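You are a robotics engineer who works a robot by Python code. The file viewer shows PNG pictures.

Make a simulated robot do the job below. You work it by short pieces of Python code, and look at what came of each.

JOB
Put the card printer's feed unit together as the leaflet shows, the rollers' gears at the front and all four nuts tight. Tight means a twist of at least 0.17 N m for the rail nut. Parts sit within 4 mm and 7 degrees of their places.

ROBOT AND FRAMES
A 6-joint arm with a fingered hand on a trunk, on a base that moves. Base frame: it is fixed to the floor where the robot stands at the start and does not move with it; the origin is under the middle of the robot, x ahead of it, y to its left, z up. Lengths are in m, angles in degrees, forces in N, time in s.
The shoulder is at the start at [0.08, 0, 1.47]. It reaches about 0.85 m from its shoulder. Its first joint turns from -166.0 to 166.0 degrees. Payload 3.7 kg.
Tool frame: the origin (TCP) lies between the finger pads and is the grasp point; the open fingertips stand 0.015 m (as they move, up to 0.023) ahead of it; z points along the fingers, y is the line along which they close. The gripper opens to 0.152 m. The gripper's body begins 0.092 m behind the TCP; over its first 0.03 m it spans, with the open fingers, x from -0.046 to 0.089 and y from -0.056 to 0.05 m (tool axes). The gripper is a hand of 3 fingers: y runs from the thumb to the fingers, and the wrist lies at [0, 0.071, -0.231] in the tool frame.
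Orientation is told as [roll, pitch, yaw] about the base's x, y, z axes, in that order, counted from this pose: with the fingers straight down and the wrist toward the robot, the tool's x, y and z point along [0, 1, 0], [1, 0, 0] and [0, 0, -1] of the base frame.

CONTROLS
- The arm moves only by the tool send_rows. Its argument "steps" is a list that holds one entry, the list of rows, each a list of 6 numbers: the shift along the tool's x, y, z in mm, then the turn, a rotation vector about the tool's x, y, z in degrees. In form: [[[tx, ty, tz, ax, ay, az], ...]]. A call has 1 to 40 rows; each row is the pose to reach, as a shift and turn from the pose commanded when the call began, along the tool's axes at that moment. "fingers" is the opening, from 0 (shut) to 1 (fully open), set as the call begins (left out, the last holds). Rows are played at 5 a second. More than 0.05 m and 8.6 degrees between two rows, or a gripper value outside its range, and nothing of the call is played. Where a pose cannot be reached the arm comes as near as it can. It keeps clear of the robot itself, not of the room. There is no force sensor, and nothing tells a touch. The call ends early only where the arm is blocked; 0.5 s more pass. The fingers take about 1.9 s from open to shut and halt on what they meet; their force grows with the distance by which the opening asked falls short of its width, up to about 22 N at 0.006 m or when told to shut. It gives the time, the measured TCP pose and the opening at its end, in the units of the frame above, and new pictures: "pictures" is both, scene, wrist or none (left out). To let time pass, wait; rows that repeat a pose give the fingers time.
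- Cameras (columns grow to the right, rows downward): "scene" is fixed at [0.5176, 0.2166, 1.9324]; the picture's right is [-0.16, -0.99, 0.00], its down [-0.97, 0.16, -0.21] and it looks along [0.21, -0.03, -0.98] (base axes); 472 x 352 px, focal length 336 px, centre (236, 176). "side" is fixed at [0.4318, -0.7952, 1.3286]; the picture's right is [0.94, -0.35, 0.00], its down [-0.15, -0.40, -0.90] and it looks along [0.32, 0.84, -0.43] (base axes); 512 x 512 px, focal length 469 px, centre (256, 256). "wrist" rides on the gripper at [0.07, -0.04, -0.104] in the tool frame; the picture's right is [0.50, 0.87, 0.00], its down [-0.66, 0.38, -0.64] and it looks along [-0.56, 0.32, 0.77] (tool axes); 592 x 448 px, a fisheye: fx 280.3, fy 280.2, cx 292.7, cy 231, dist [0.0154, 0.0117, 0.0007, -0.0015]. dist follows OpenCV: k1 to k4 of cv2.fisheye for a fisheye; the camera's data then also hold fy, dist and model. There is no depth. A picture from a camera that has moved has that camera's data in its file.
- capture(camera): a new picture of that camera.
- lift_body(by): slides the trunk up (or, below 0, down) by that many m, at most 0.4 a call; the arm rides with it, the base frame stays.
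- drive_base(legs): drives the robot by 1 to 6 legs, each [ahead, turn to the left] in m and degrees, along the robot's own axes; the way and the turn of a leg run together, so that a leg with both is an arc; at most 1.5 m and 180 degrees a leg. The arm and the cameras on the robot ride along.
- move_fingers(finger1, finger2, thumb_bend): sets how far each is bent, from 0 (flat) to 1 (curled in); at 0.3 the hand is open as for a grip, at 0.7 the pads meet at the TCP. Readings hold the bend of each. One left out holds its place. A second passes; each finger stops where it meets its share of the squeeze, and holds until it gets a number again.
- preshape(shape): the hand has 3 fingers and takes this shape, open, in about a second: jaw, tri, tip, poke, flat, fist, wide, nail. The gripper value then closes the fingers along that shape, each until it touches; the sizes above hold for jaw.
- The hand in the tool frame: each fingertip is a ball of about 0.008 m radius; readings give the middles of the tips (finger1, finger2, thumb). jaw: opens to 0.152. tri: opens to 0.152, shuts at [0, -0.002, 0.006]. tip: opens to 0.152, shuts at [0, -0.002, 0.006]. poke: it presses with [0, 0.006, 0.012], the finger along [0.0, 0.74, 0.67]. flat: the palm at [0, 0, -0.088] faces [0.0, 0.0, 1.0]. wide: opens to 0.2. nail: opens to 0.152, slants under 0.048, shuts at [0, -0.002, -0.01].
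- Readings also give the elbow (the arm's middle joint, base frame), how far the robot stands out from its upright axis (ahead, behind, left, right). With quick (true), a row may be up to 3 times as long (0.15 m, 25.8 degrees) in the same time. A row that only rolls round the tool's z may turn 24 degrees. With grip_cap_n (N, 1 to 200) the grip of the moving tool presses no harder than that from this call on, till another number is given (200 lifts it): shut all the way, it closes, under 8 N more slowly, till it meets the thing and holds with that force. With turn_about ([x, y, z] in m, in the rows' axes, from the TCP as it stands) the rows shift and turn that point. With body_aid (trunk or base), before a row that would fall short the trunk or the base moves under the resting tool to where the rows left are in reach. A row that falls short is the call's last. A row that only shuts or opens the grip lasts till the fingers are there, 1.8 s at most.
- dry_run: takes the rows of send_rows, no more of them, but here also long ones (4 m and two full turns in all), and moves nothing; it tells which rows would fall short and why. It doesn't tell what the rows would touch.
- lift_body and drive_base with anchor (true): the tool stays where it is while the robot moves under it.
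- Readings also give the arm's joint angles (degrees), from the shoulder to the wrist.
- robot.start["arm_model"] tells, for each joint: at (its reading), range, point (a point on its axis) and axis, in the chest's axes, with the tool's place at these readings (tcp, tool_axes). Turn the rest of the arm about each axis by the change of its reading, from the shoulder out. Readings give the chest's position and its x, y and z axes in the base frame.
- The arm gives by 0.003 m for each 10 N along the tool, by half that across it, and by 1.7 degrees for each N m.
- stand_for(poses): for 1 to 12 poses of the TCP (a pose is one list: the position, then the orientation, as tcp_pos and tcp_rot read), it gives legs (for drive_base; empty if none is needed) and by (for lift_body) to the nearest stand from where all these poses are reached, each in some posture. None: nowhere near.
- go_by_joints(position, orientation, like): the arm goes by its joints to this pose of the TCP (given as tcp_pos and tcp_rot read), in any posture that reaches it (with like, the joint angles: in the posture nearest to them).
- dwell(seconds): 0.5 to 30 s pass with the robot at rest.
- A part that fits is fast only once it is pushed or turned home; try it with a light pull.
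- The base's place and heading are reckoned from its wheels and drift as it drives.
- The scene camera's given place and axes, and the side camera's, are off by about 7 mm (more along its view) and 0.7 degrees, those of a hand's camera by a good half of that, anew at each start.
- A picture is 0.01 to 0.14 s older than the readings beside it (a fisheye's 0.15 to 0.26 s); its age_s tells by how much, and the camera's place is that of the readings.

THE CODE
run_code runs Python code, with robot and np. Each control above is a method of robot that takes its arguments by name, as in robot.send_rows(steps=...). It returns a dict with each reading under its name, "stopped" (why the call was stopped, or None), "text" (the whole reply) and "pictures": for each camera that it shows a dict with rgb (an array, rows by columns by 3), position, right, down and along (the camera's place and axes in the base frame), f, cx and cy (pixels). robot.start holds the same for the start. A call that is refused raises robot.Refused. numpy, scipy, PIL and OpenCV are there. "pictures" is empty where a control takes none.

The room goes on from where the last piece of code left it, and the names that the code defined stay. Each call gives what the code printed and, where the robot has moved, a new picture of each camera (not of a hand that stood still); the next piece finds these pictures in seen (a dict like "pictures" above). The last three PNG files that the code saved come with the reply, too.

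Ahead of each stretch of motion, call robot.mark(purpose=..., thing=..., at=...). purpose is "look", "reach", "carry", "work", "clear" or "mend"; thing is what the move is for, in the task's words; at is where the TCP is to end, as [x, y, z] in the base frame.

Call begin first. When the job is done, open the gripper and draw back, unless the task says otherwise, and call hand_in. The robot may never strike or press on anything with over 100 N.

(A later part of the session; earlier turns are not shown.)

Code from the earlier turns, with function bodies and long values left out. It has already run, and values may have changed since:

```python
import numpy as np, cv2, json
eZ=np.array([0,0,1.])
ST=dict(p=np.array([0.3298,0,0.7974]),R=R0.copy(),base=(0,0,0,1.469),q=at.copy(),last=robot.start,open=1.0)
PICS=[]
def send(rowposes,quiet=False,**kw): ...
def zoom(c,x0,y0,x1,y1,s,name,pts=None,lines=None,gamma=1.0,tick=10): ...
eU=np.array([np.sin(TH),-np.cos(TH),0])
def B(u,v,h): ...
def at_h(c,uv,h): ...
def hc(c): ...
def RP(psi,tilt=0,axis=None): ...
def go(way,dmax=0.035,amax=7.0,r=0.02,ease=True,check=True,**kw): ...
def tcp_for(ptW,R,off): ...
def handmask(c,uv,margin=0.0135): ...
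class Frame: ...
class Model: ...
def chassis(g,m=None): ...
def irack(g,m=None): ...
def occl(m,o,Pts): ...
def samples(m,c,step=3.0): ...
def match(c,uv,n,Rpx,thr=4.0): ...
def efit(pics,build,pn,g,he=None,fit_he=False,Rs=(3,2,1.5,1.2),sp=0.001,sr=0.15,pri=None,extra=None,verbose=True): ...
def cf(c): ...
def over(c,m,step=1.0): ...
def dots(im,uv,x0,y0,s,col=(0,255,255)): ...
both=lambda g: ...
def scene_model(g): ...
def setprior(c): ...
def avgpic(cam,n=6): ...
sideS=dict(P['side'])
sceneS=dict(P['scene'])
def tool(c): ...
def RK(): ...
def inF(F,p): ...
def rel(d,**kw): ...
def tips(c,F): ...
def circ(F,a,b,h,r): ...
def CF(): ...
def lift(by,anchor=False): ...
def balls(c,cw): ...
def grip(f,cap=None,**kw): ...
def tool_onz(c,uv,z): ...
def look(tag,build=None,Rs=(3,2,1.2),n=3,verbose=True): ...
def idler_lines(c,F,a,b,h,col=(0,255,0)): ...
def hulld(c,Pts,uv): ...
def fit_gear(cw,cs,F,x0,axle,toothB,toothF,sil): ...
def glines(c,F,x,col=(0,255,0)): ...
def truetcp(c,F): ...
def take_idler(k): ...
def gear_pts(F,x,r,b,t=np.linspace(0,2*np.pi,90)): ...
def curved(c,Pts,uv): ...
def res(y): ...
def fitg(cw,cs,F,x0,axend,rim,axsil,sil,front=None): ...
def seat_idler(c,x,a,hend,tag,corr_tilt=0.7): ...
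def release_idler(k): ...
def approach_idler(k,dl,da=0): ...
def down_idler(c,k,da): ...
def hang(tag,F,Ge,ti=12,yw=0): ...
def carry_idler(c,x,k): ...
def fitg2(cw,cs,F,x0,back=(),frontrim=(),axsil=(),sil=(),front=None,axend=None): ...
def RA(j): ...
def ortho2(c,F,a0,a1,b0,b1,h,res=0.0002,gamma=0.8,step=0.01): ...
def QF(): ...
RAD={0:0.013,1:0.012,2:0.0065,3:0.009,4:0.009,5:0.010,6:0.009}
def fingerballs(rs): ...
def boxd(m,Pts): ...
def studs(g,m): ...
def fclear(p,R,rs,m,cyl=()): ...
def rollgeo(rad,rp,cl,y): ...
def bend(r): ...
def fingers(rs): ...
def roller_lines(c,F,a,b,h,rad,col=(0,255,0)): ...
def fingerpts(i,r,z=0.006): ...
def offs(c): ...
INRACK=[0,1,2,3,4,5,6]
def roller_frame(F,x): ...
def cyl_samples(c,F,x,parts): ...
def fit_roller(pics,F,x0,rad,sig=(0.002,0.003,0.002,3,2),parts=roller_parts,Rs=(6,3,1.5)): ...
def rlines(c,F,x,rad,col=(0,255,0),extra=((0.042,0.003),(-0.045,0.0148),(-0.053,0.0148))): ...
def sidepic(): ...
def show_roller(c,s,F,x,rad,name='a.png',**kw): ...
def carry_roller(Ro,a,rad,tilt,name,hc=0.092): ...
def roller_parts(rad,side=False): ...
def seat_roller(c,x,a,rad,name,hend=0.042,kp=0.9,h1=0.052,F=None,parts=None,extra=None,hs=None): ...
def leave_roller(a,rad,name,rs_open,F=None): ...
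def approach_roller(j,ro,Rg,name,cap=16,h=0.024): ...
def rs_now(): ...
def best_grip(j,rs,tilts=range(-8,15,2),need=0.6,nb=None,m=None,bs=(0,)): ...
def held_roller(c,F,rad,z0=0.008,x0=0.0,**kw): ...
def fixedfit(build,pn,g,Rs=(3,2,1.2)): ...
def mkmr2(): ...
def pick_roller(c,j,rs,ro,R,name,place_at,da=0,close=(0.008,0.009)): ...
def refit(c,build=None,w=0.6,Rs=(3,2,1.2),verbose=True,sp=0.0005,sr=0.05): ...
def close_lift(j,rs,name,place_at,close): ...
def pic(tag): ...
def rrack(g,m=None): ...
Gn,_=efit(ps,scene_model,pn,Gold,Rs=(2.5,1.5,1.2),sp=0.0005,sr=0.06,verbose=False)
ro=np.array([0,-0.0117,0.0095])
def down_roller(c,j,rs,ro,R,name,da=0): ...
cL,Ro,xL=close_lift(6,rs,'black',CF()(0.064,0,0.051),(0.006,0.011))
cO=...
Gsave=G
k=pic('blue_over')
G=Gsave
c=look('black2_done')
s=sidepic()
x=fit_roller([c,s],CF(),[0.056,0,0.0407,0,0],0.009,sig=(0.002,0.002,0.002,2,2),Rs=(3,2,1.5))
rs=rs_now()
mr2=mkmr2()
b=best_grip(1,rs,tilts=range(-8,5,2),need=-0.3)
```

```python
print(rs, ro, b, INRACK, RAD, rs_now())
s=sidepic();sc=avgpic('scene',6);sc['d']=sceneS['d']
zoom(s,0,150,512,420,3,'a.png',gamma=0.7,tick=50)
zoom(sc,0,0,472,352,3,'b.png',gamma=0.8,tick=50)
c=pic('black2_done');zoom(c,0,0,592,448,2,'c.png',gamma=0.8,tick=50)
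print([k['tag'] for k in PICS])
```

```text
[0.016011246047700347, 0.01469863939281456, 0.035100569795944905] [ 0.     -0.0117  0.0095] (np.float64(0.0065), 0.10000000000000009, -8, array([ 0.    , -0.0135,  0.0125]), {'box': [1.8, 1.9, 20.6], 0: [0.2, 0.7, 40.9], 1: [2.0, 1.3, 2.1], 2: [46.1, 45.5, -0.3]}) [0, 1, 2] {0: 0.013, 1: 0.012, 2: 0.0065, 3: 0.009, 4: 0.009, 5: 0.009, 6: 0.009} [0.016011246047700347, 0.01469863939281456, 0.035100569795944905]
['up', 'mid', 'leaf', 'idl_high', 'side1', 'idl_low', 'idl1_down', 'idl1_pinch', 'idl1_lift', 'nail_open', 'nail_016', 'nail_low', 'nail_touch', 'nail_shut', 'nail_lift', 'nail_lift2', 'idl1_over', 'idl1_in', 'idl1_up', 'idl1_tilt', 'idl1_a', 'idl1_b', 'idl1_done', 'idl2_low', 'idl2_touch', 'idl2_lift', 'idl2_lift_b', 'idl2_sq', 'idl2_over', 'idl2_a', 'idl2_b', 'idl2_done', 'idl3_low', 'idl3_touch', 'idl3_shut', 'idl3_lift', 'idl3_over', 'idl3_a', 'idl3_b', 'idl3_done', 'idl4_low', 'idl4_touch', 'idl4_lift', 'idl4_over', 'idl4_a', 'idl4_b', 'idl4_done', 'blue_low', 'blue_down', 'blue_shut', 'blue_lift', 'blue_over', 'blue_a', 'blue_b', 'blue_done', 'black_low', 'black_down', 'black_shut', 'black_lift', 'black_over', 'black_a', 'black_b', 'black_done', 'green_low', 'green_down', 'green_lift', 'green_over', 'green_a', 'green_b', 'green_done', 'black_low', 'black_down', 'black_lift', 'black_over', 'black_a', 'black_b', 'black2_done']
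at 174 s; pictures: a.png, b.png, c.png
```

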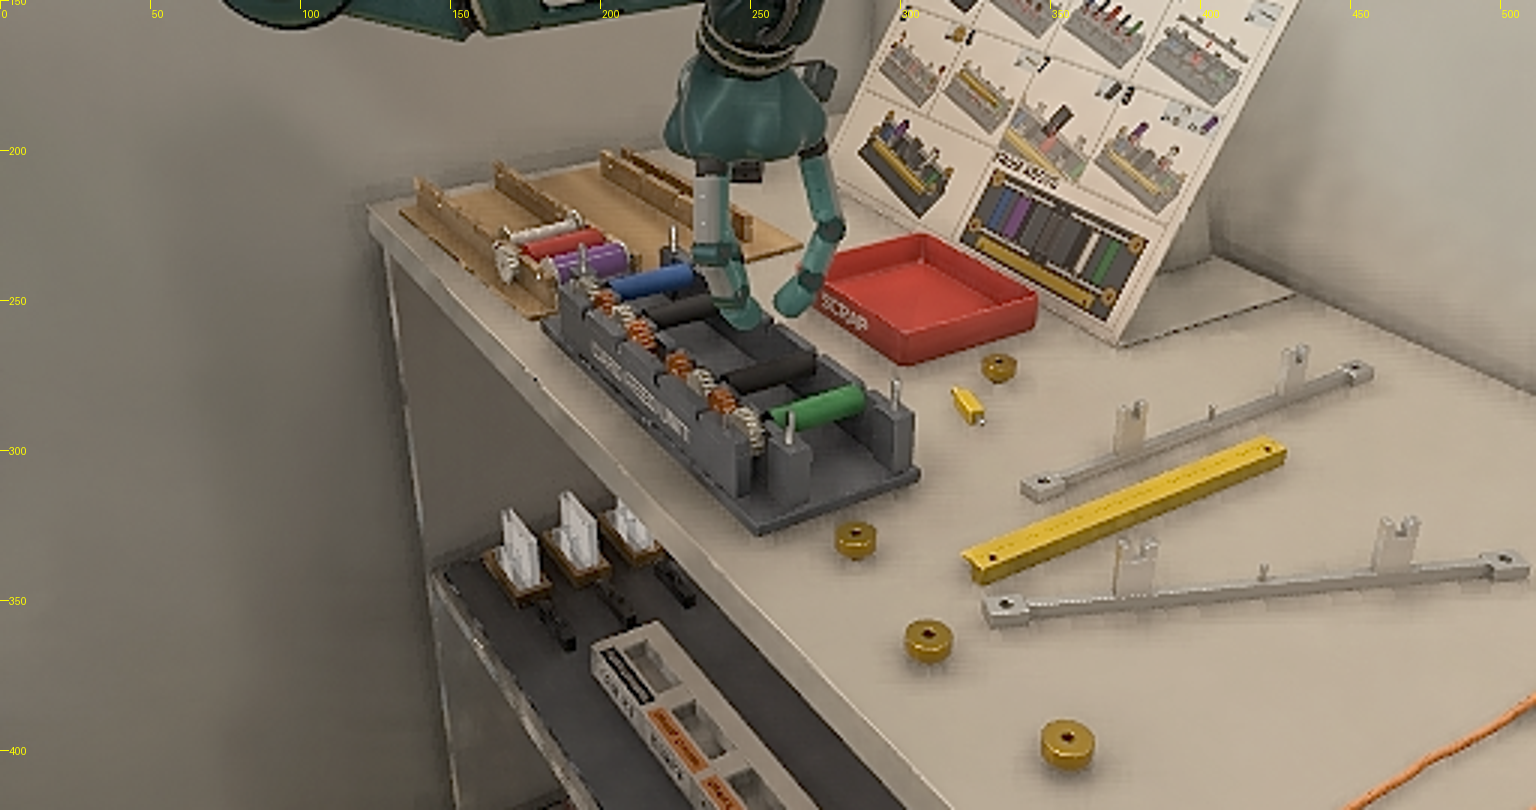

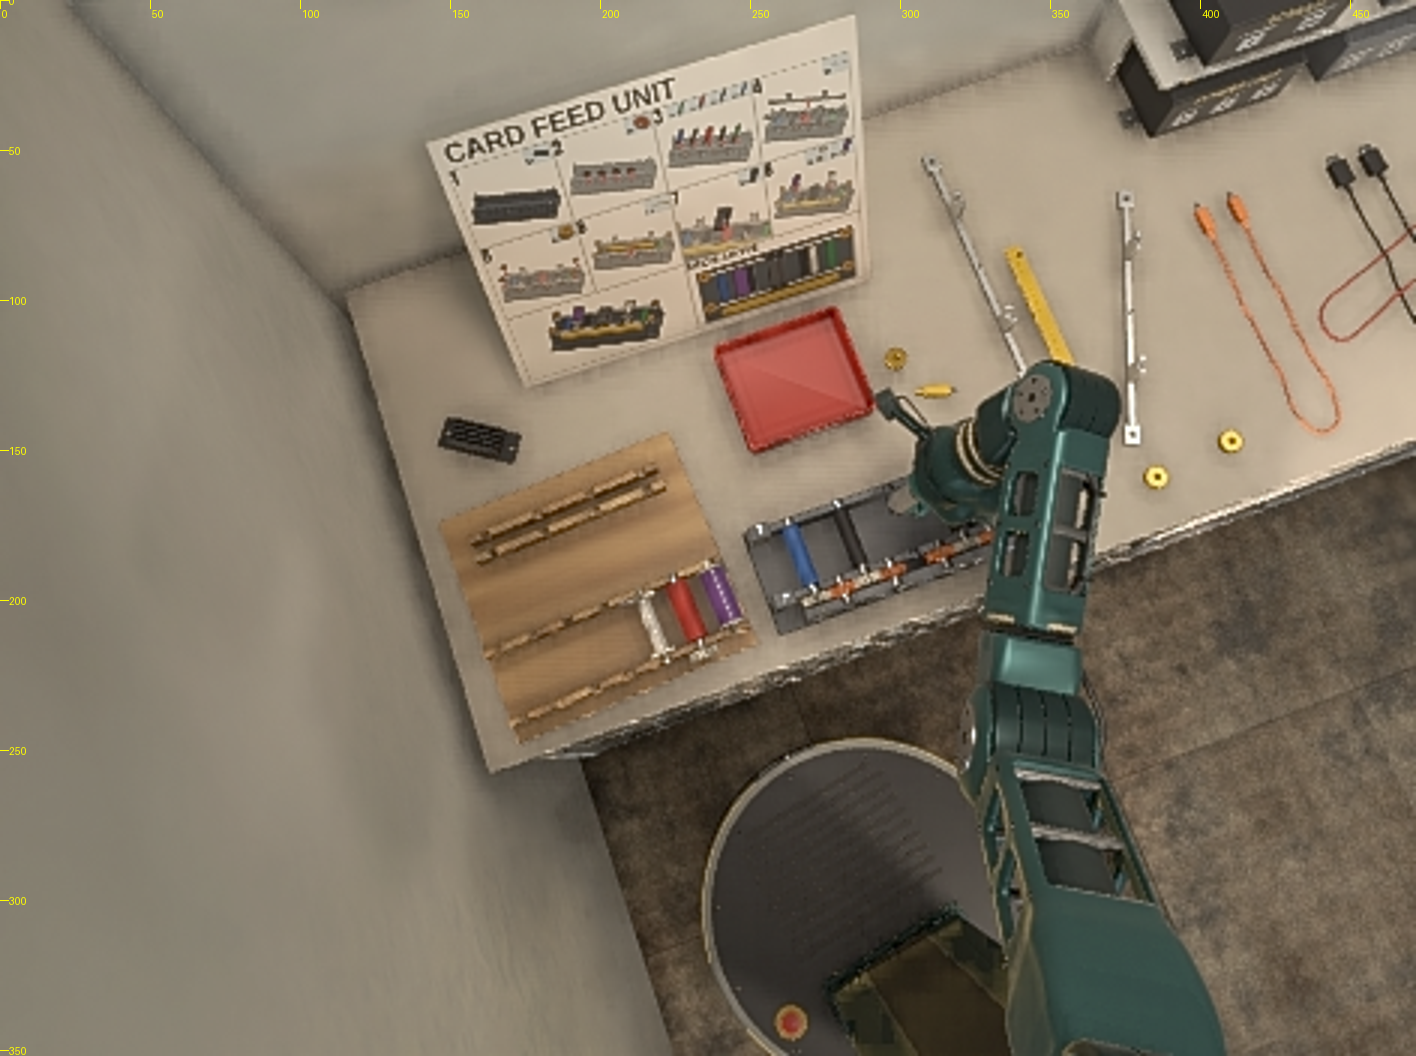

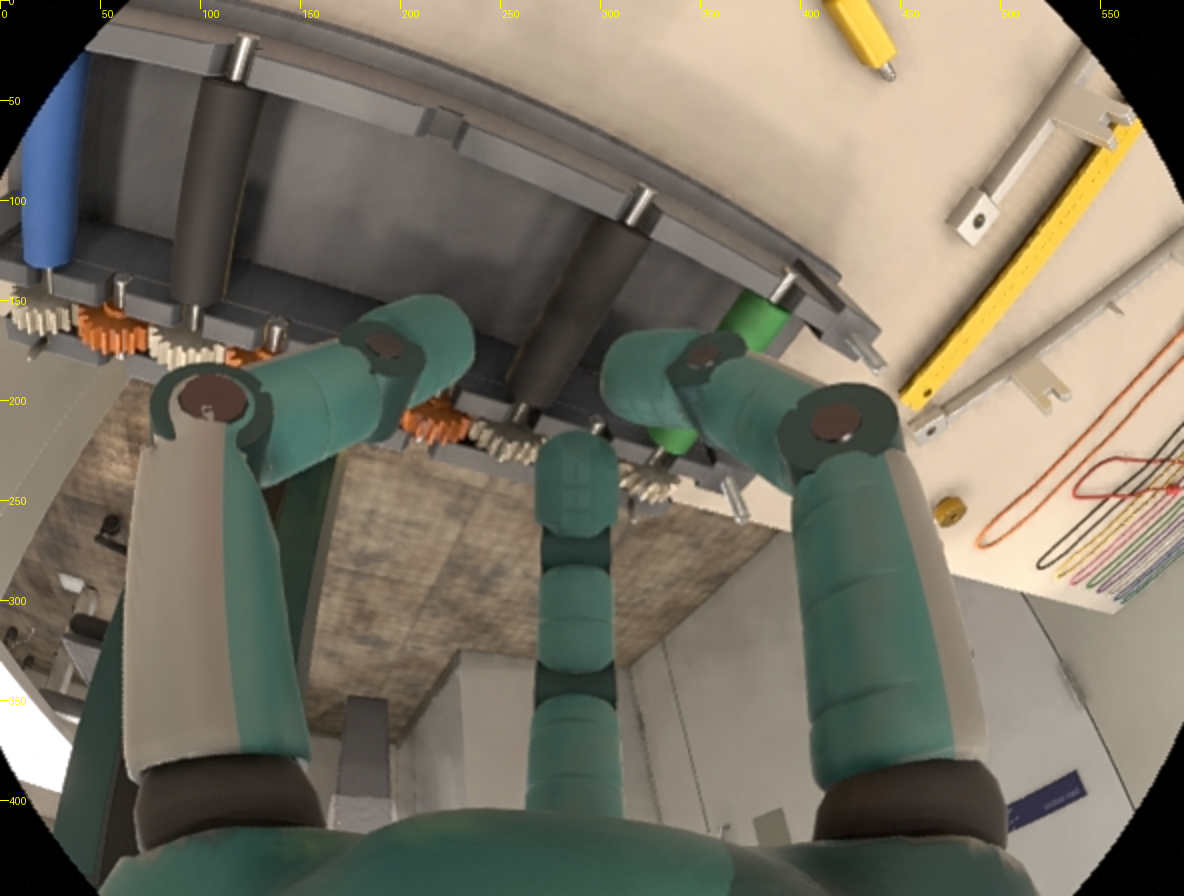

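```python
j=1;rs=rs_now();ro=b[3].copy();tilt=-8
Rg=RP(-90+G['rth'],tilt,RK().M[1])
c=approach_roller(j,ro,Rg,'red',h=0.026)
s=sidepic()
x=fit_roller([c,s],QF(),[RA(1),0,0.0214,0,0],RAD[1]);print(RA(1)*1000)
show_roller(c,s,QF(),x,RAD[1]);print(tips(c,QF()))
```

```text
t 176.5 stop None err [0.9 0.4 0.2] rot 0.27 open 0.0299 bend [0.66, 0.66, 0.56] q [2.5, 15.3, 0.0, 82.0, 32.0, -93.5, 98.3] hz 1.4727
red_low true-cmd uvh [-1.   0.8 -1.5] [0.   0.14 0.08]
[[0.0144, 0.007, 0.0059], [-0.0134, 0.0085, 0.0057], [0.0002, -0.0351, 0.0065]] [-9.4472 -0.1517 45.6693]
roller [-10.9   0.9  21.1  -1.   -0.1] [65, 22]
-10.119811572669818
[[  9.9  14.3  55. ]
 [ 11.4 -13.5  55.4]
 [-31.7   0.   48.7]]
at 176 s; pictures: scene, wrist, side, a.png
```

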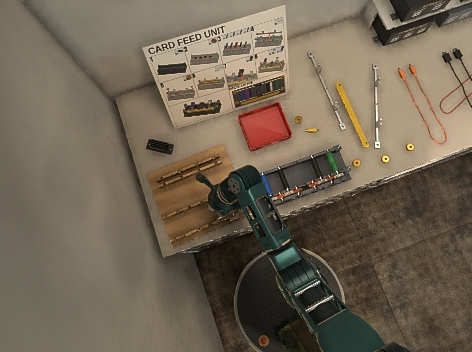

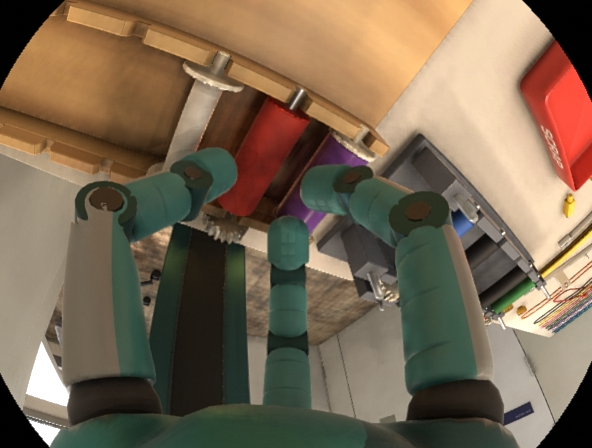

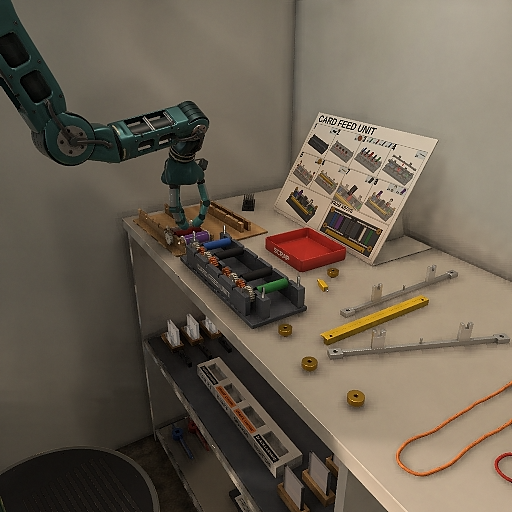

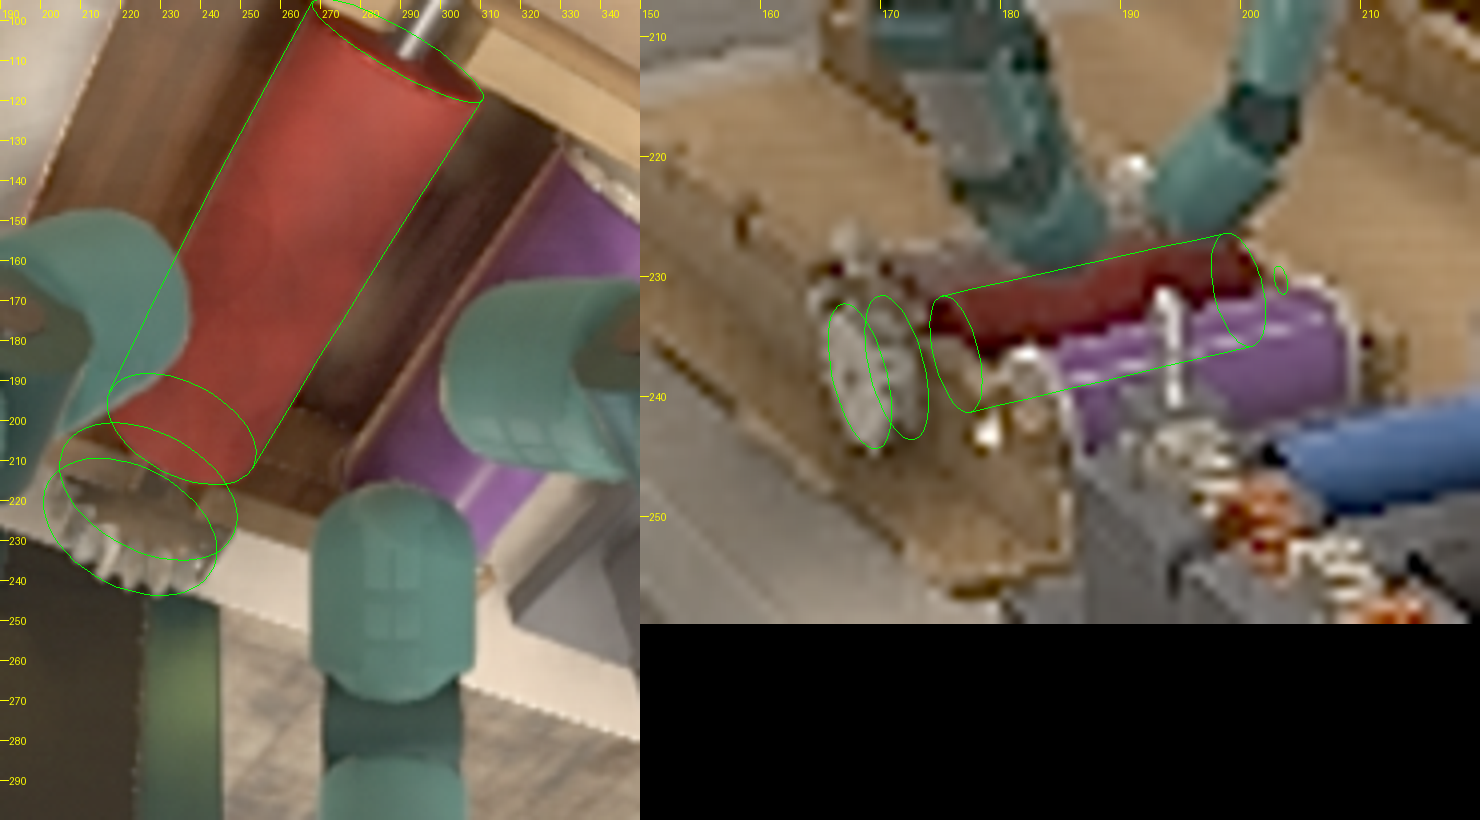

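```python
c1=down_roller(c,1,rs,ro,Rg,'red',da=-0.0004)
print(tips(c1,QF()))
s=sidepic()
x=fit_roller([c1,s],QF(),[RA(1),0,0.0214,0,0],RAD[1]);show_roller(c1,s,QF(),x,RAD[1])
```

```text
{'box': [2.0, 2.1, 20.6], 0: [0.6, 1.0, 41.3], 1: [1.6, 1.0, 2.5], 2: [45.7, 45.1, -0.6]}
t 178.1 stop None err [1.2 0.  0.1] rot 0.24 open 0.03 bend [0.66, 0.66, 0.56] q [2.4, 15.5, 0.0, 76.6, 32.0, -89.0, 95.6] hz 1.4727
red_down true-cmd uvh [-1.4  0.3 -0.8] [-0.04  0.14  0.08]
[-10.9803  -0.4921  22.045 ]
[[  9.3  12.8  31.5]
 [  9.4 -13.5  31.8]
 [-33.2  -0.3  25. ]]
roller [-10.8   1.2  21.3  -0.8  -0.2] [75, 22]
at 178 s; pictures: scene, wrist, side, a.png
```

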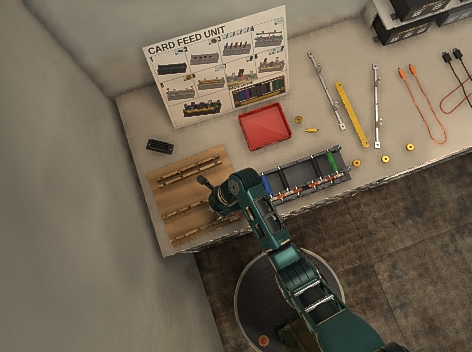

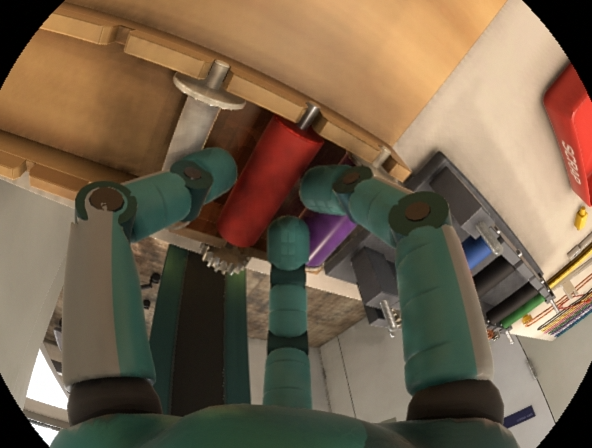

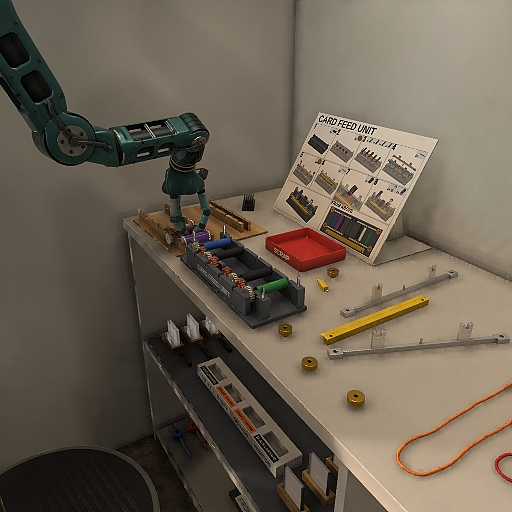

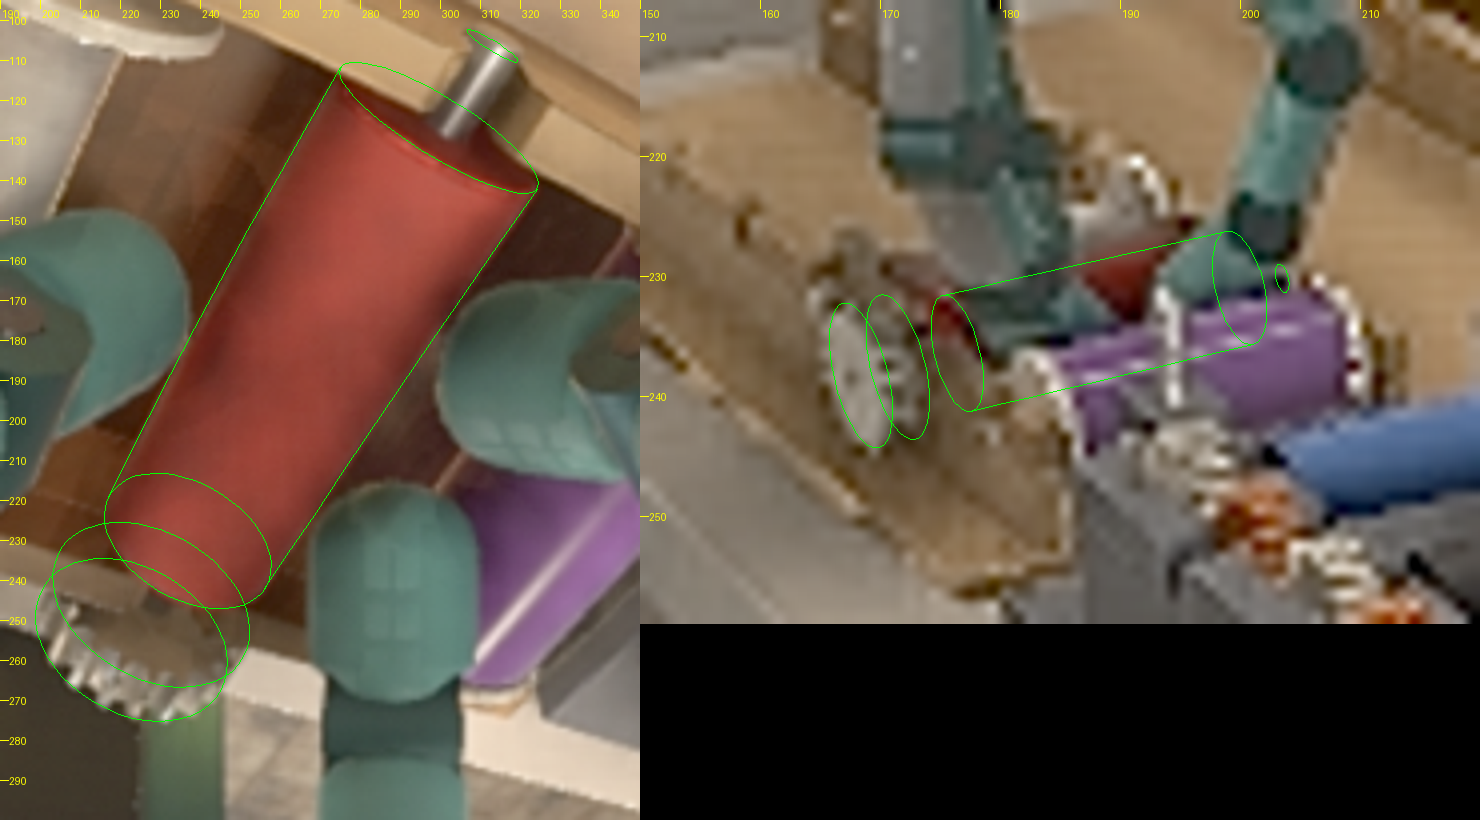

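```python
r=rel(-0.0013*eZ,dmax=0.004)
cL,Ro,xL=close_lift(1,rs,'red',CF()(0,0,0.055),(0.007,0.011))
```

```text
t 178.7 stop None err [ 0.3  1.4 -1.4] rot 0.27 open 0.0302 bend [0.66, 0.66, 0.56] q [2.3, 15.5, 0.0, 76.2, 32.0, -88.7, 95.5] hz 1.4727
bend [0.67, 0.67, 0.61] [[0.0099, 0.0063, 0.0074], [-0.0101, 0.0054, 0.0083], [-0.0001, -0.0287, 0.0073]]
t 181.3 stop None err [-0.   1.  -0.9] rot 0.11 open 0.0206 bend [0.67, 0.67, 0.61] q [2.5, 15.2, 0.0, 84.0, 32.1, -95.0, 99.3] hz 1.4731
[[0.0115, 0.0062, 0.0084], [-0.0101, 0.0054, 0.0083], [-0.0001, -0.0287, 0.0073]]
red_lift true-cmd uvh [-1.7  0.2 -1.9] [0.08 0.1  0.04]
roller [-8.4 -2.  54.5 -1.6 -0.1] [41, 18]
Ro [ -1.4929 -10.5219  12.0847]
at 181 s; pictures: scene, wrist, side, b.png
```

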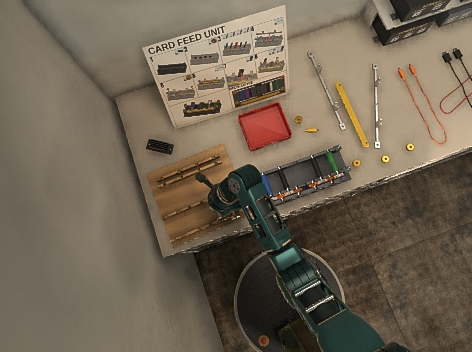

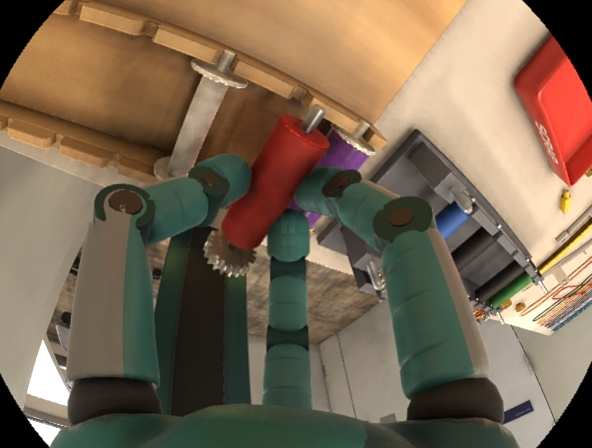

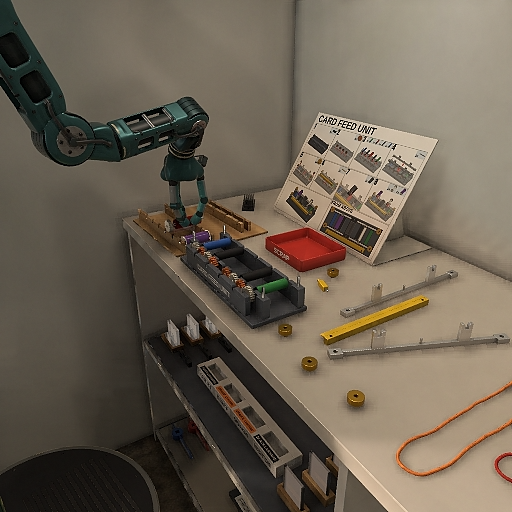

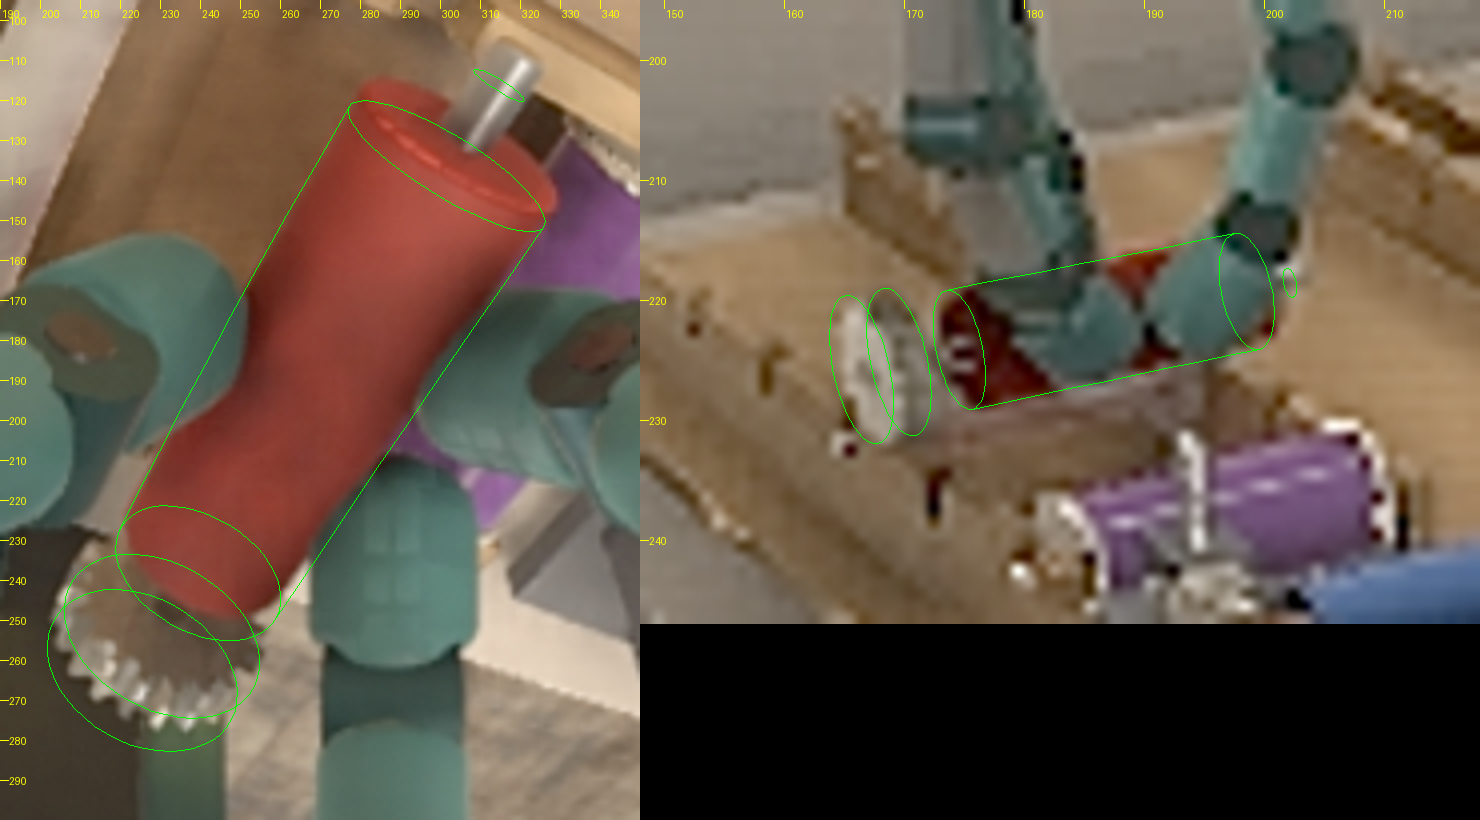

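```python
s,x,Ro=held_roller(cL,QF(),RAD[1],z0=0.012,x0=0.0015);show_roller(cL,s,QF(),x,RAD[1],'b.png')
assert abs(Ro[0]-0.0015)<0.0015
cO,x=carry_roller(Ro,0.0,RAD[1],-7,'red',hc=0.096)
```

```text
roller [-8.2  0.5 53.1  0.3  0.1] [56, 20]
Ro [  1.026  -10.5191  13.4839]
t 184.2 stop None err [ 0.2 -0.2 -0.3] rot 0.32 open 0.0205 bend [0.67, 0.68, 0.61] q [36.5, 24.3, 0.0, 72.0, 31.5, -109.2, 71.4] hz 1.4731
red_over true-cmd uvh [-1.   0.2 -0.1] [0.16 0.25 0.07]
[-0.1007  0.7273 65.9641]
roller [ 0.   0.3 65.4 -0.6 -0.3] [55, 13]
at 184 s; pictures: scene, wrist, side, b.png, a.png
```

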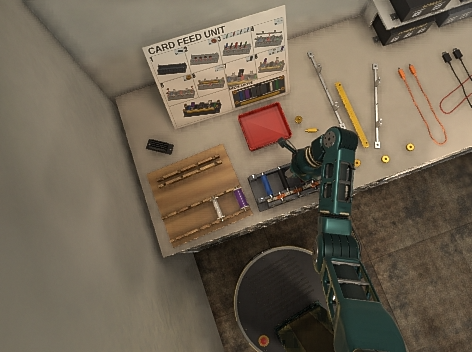

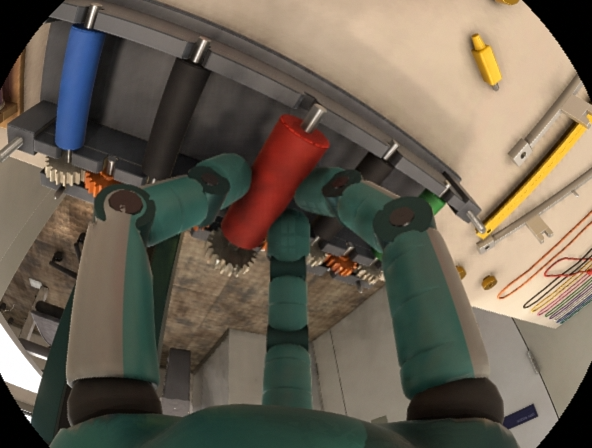

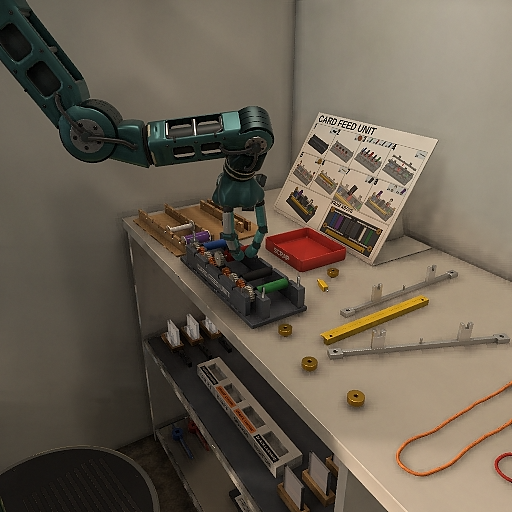

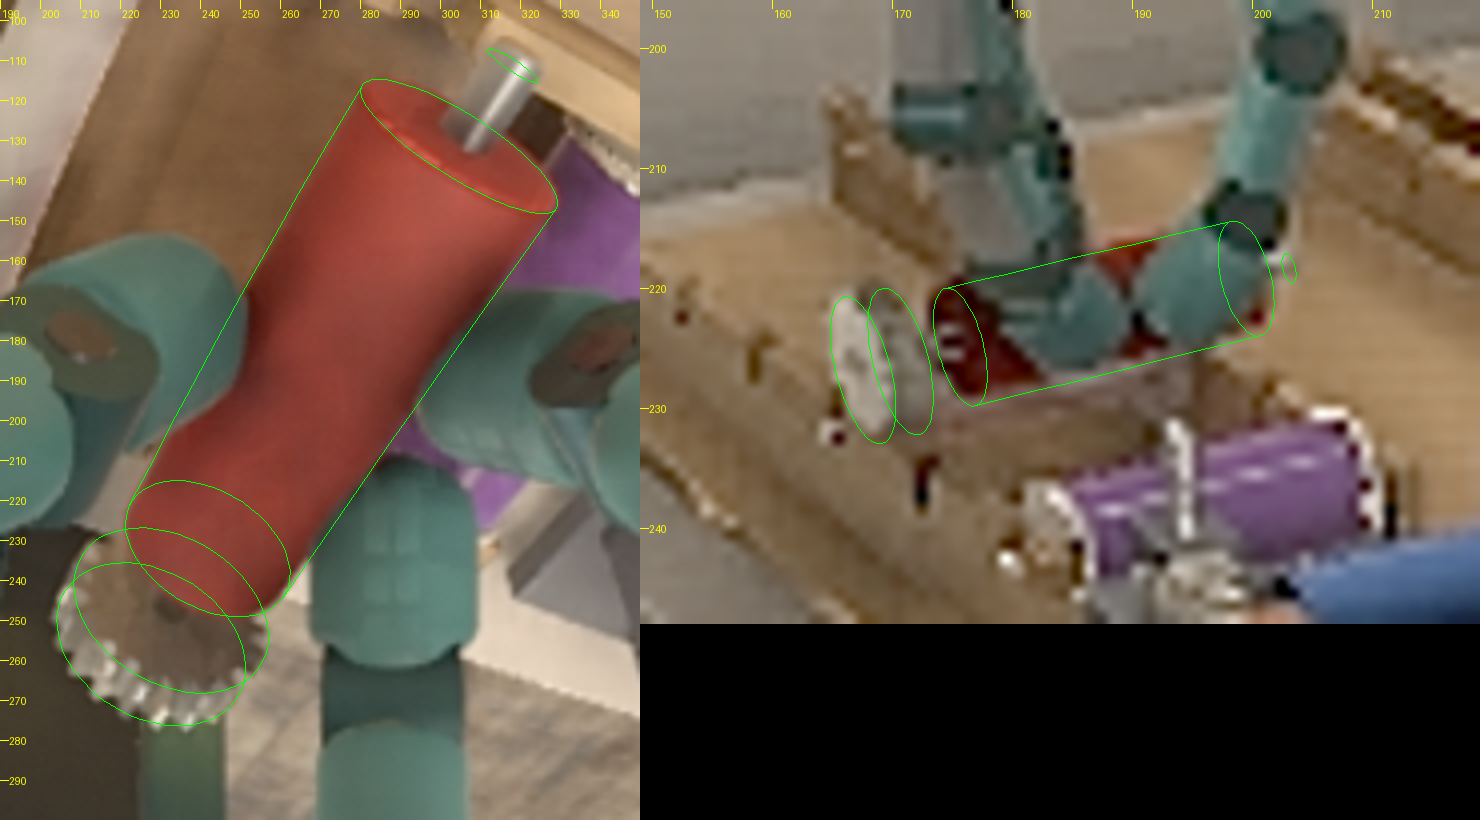

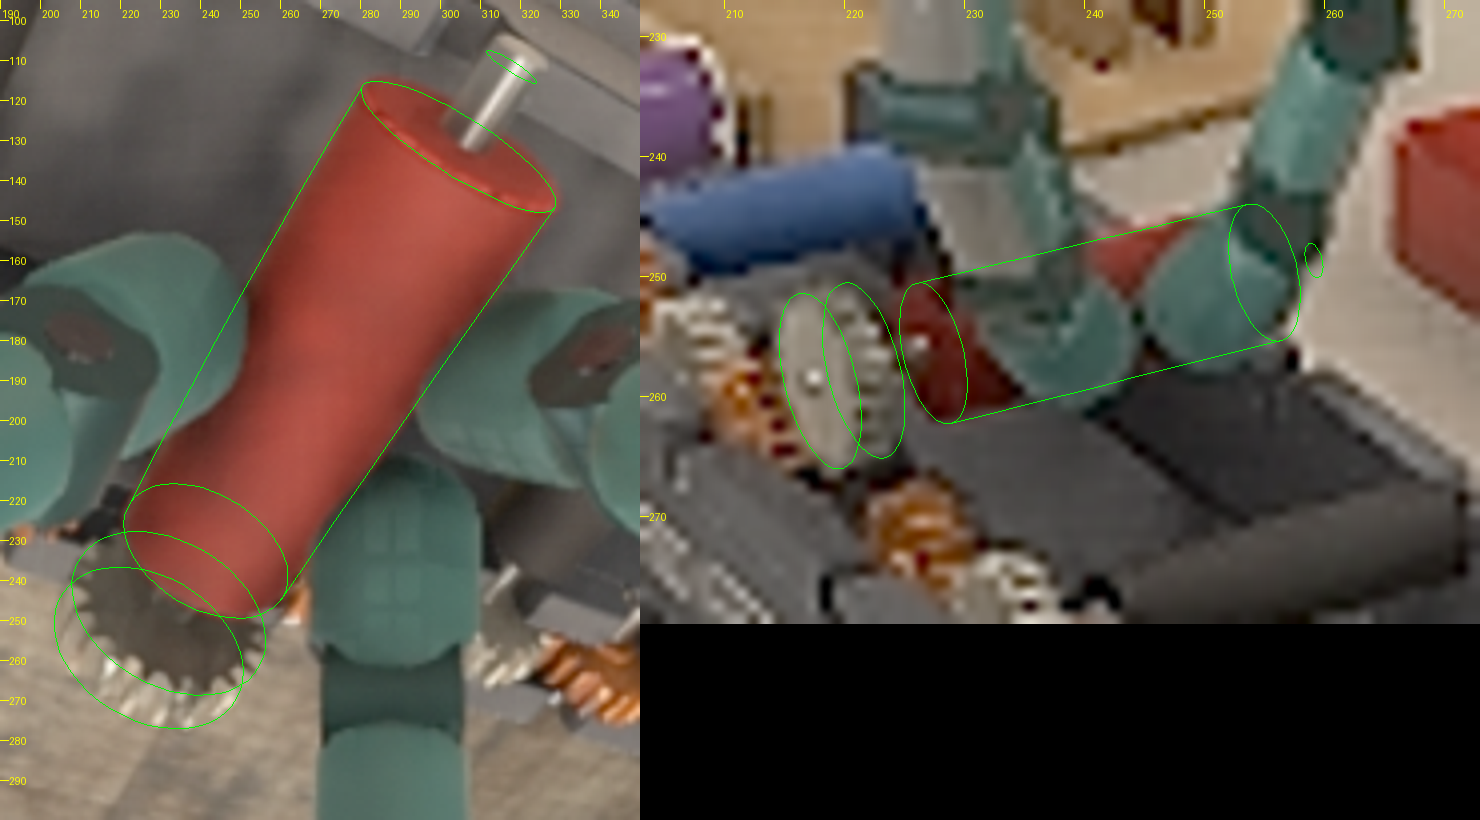

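```python
cB,xB=seat_roller(cO,x,0.0,RAD[1],'red',hend=0.0422)
```

```text
t 185.4 stop None err [ 2.   0.3 -0.1] rot 0.36 open 0.0205 bend [0.67, 0.68, 0.61] q [36.5, 24.1, 0.0, 69.4, 30.9, -106.3, 69.7] hz 1.4731
red_a true-cmd uvh [-1.6  0.4  0.2] [ 0.07  0.05 -0.23]
roller [-0.8  0.4 52.5  0.2 -0.3] [58, 14]
t 186.6 stop None err [ 1.3  0.4 -1.2] rot 0.45 open 0.0205 bend [0.67, 0.68, 0.61] q [36.5, 24.2, 0.0, 67.1, 30.6, -104.4, 68.5] hz 1.4731
red_b true-cmd uvh [-1.4  0.2  0.7] [-0.1   0.03 -0.23]
roller [ 0.2 -0.1 42.8  0.2 -0.2] [57, 14]
at 187 s; pictures: scene, wrist, side, a.png
```

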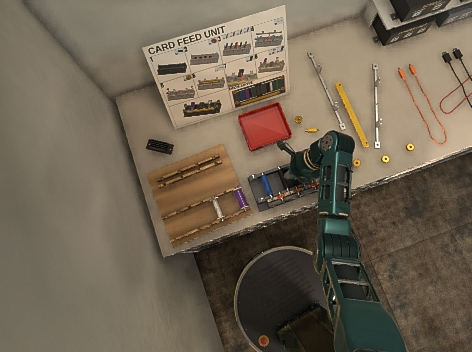

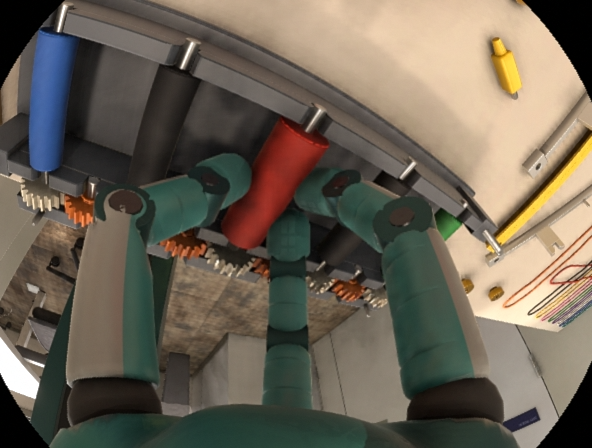

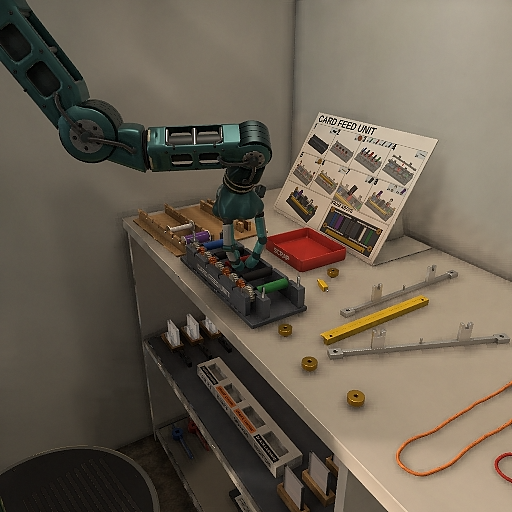

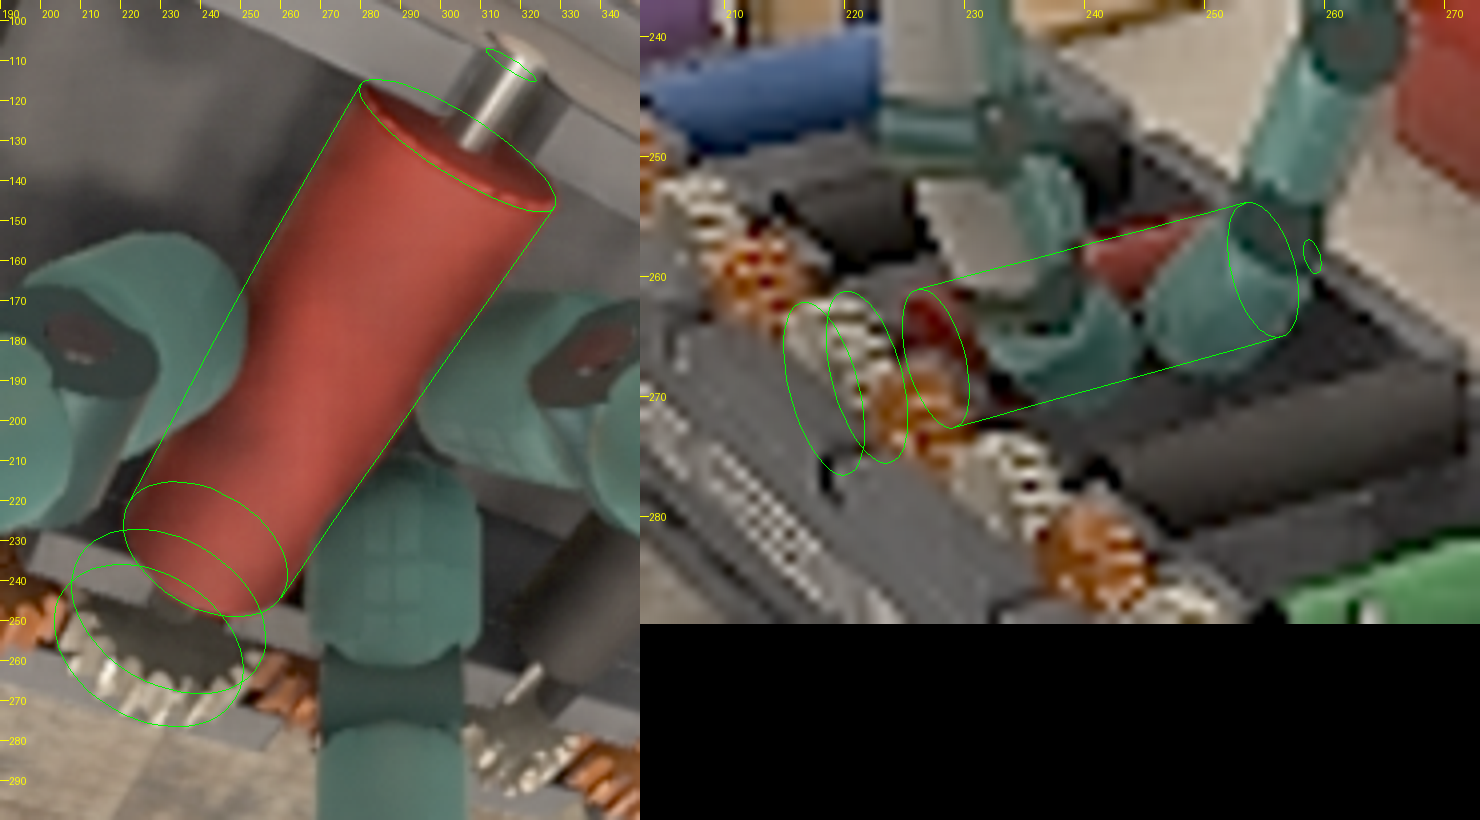

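```python
r=rel(-0.0015*eZ,dmax=0.004)
robot.mark(purpose='clear',thing='red roller',at=(ST['p']+0.06*eZ).tolist())
fingers([0.018,0.018,0.035])
p0=ST['p'].copy();r=send([(p0+h*eZ,ST['R']) for h in (0.004,0.014,0.032,0.05,0.06)])
c=look('red_done');s=sidepic()
x=fit_roller([c,s],CF(),[0,0,0.0407,0,0],RAD[1],Rs=(3,2,1.5));show_roller(c,s,CF(),x,RAD[1])
```

```text
t 187.0 stop None err [-0.2  0.2 -0.4] rot 0.36 open 0.0205 bend [0.67, 0.68, 0.61] q [36.6, 24.3, 0.0, 66.7, 30.6, -104.2, 68.2] hz 1.4731
bend [0.64, 0.64, 0.55] [[0.0166, 0.0097, 0.0068], [-0.0165, 0.0099, 0.0058], [0.0005, -0.0378, 0.0058]]
t 189.4 stop None err [ 0.2 -2.3 -1.1] rot 0.23 open 0.0347 bend [0.64, 0.64, 0.55] q [36.8, 24.2, 0.0, 79.8, 33.1, -115.4, 75.0] hz 1.4731
red_done true-cmd uvh [-0.3  1.  -0.9] [ 0.13 -0.02  0.05]
roller [ 0.1  1.1 41.5 -1.6 -0.1] [71, 28]
at 189 s; pictures: scene, wrist, side, a.png
```

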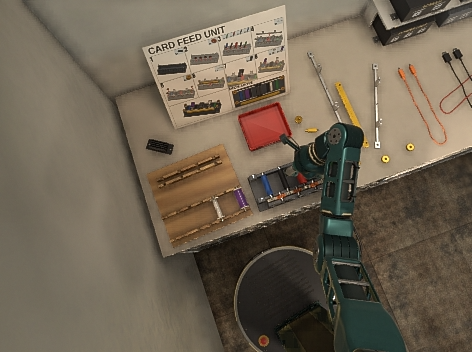

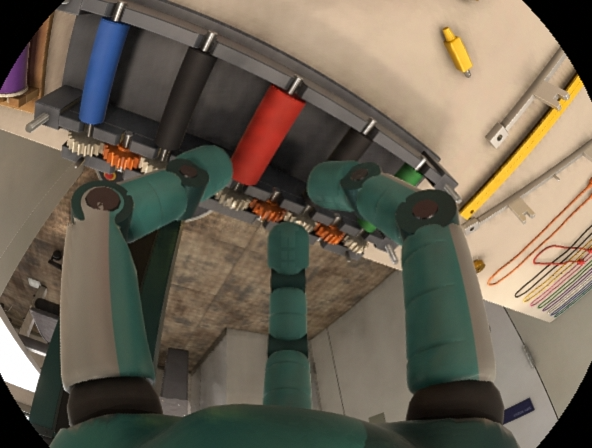

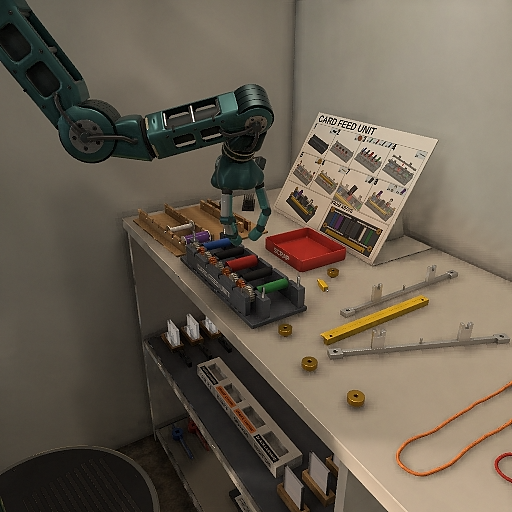

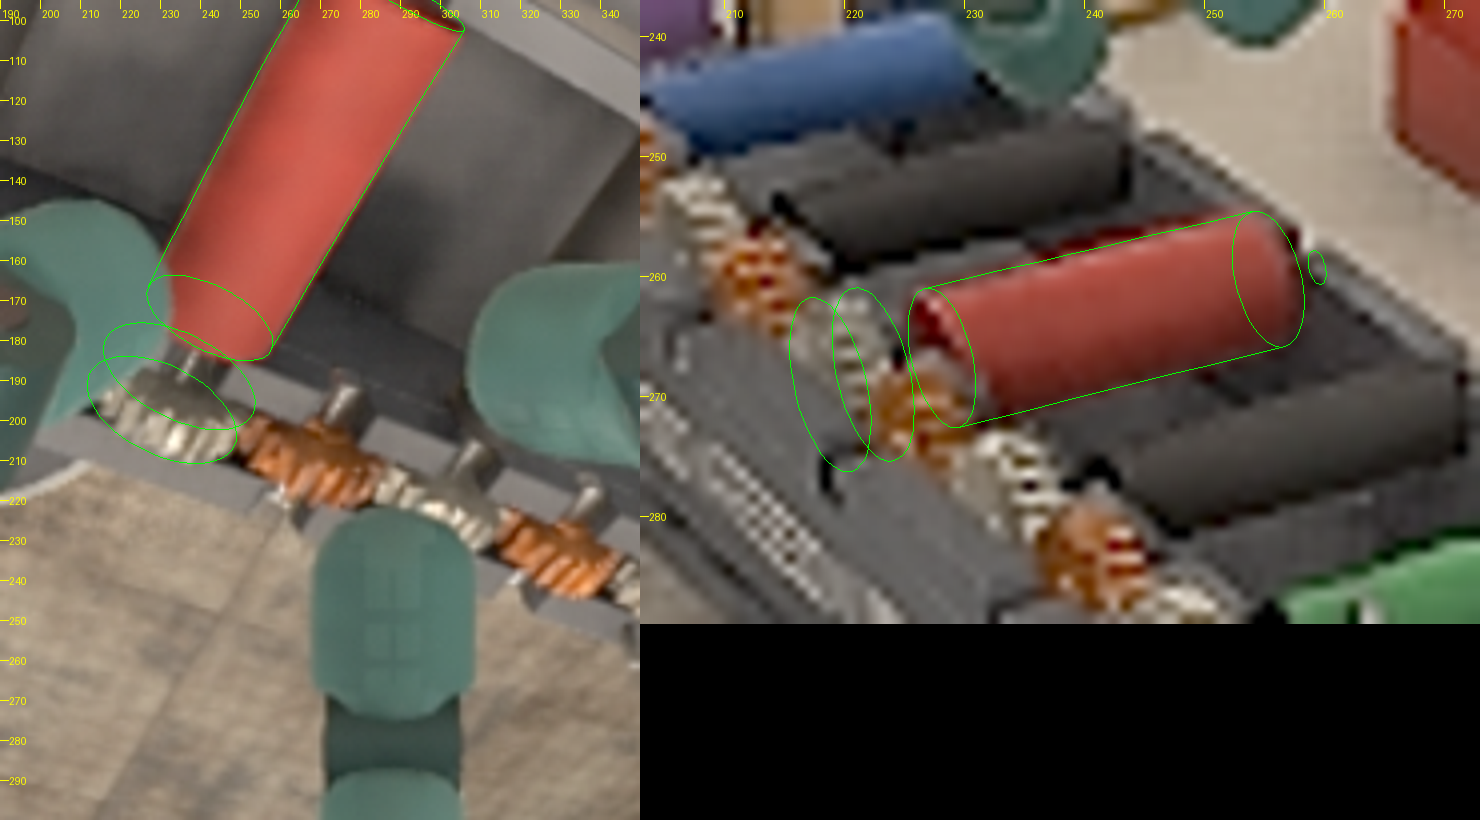

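```python
s=avgpic('side',16);s['d']=sideS['d'];sideR=s
sc=avgpic('scene',16);sc['d']=sceneS['d'];sceneR=sc
zoom(s,310,255,512,365,8,'a.png',gamma=0.9)
c=pic('green_done');zoom(c,330,0,592,260,5,'b.png',gamma=1.0)
zoom(pic('leaf'),0,0,592,448,2.5,'c.png',gamma=1.0,tick=50)
```

```text
at 189 s; pictures: a.png, b.png, c.png
```

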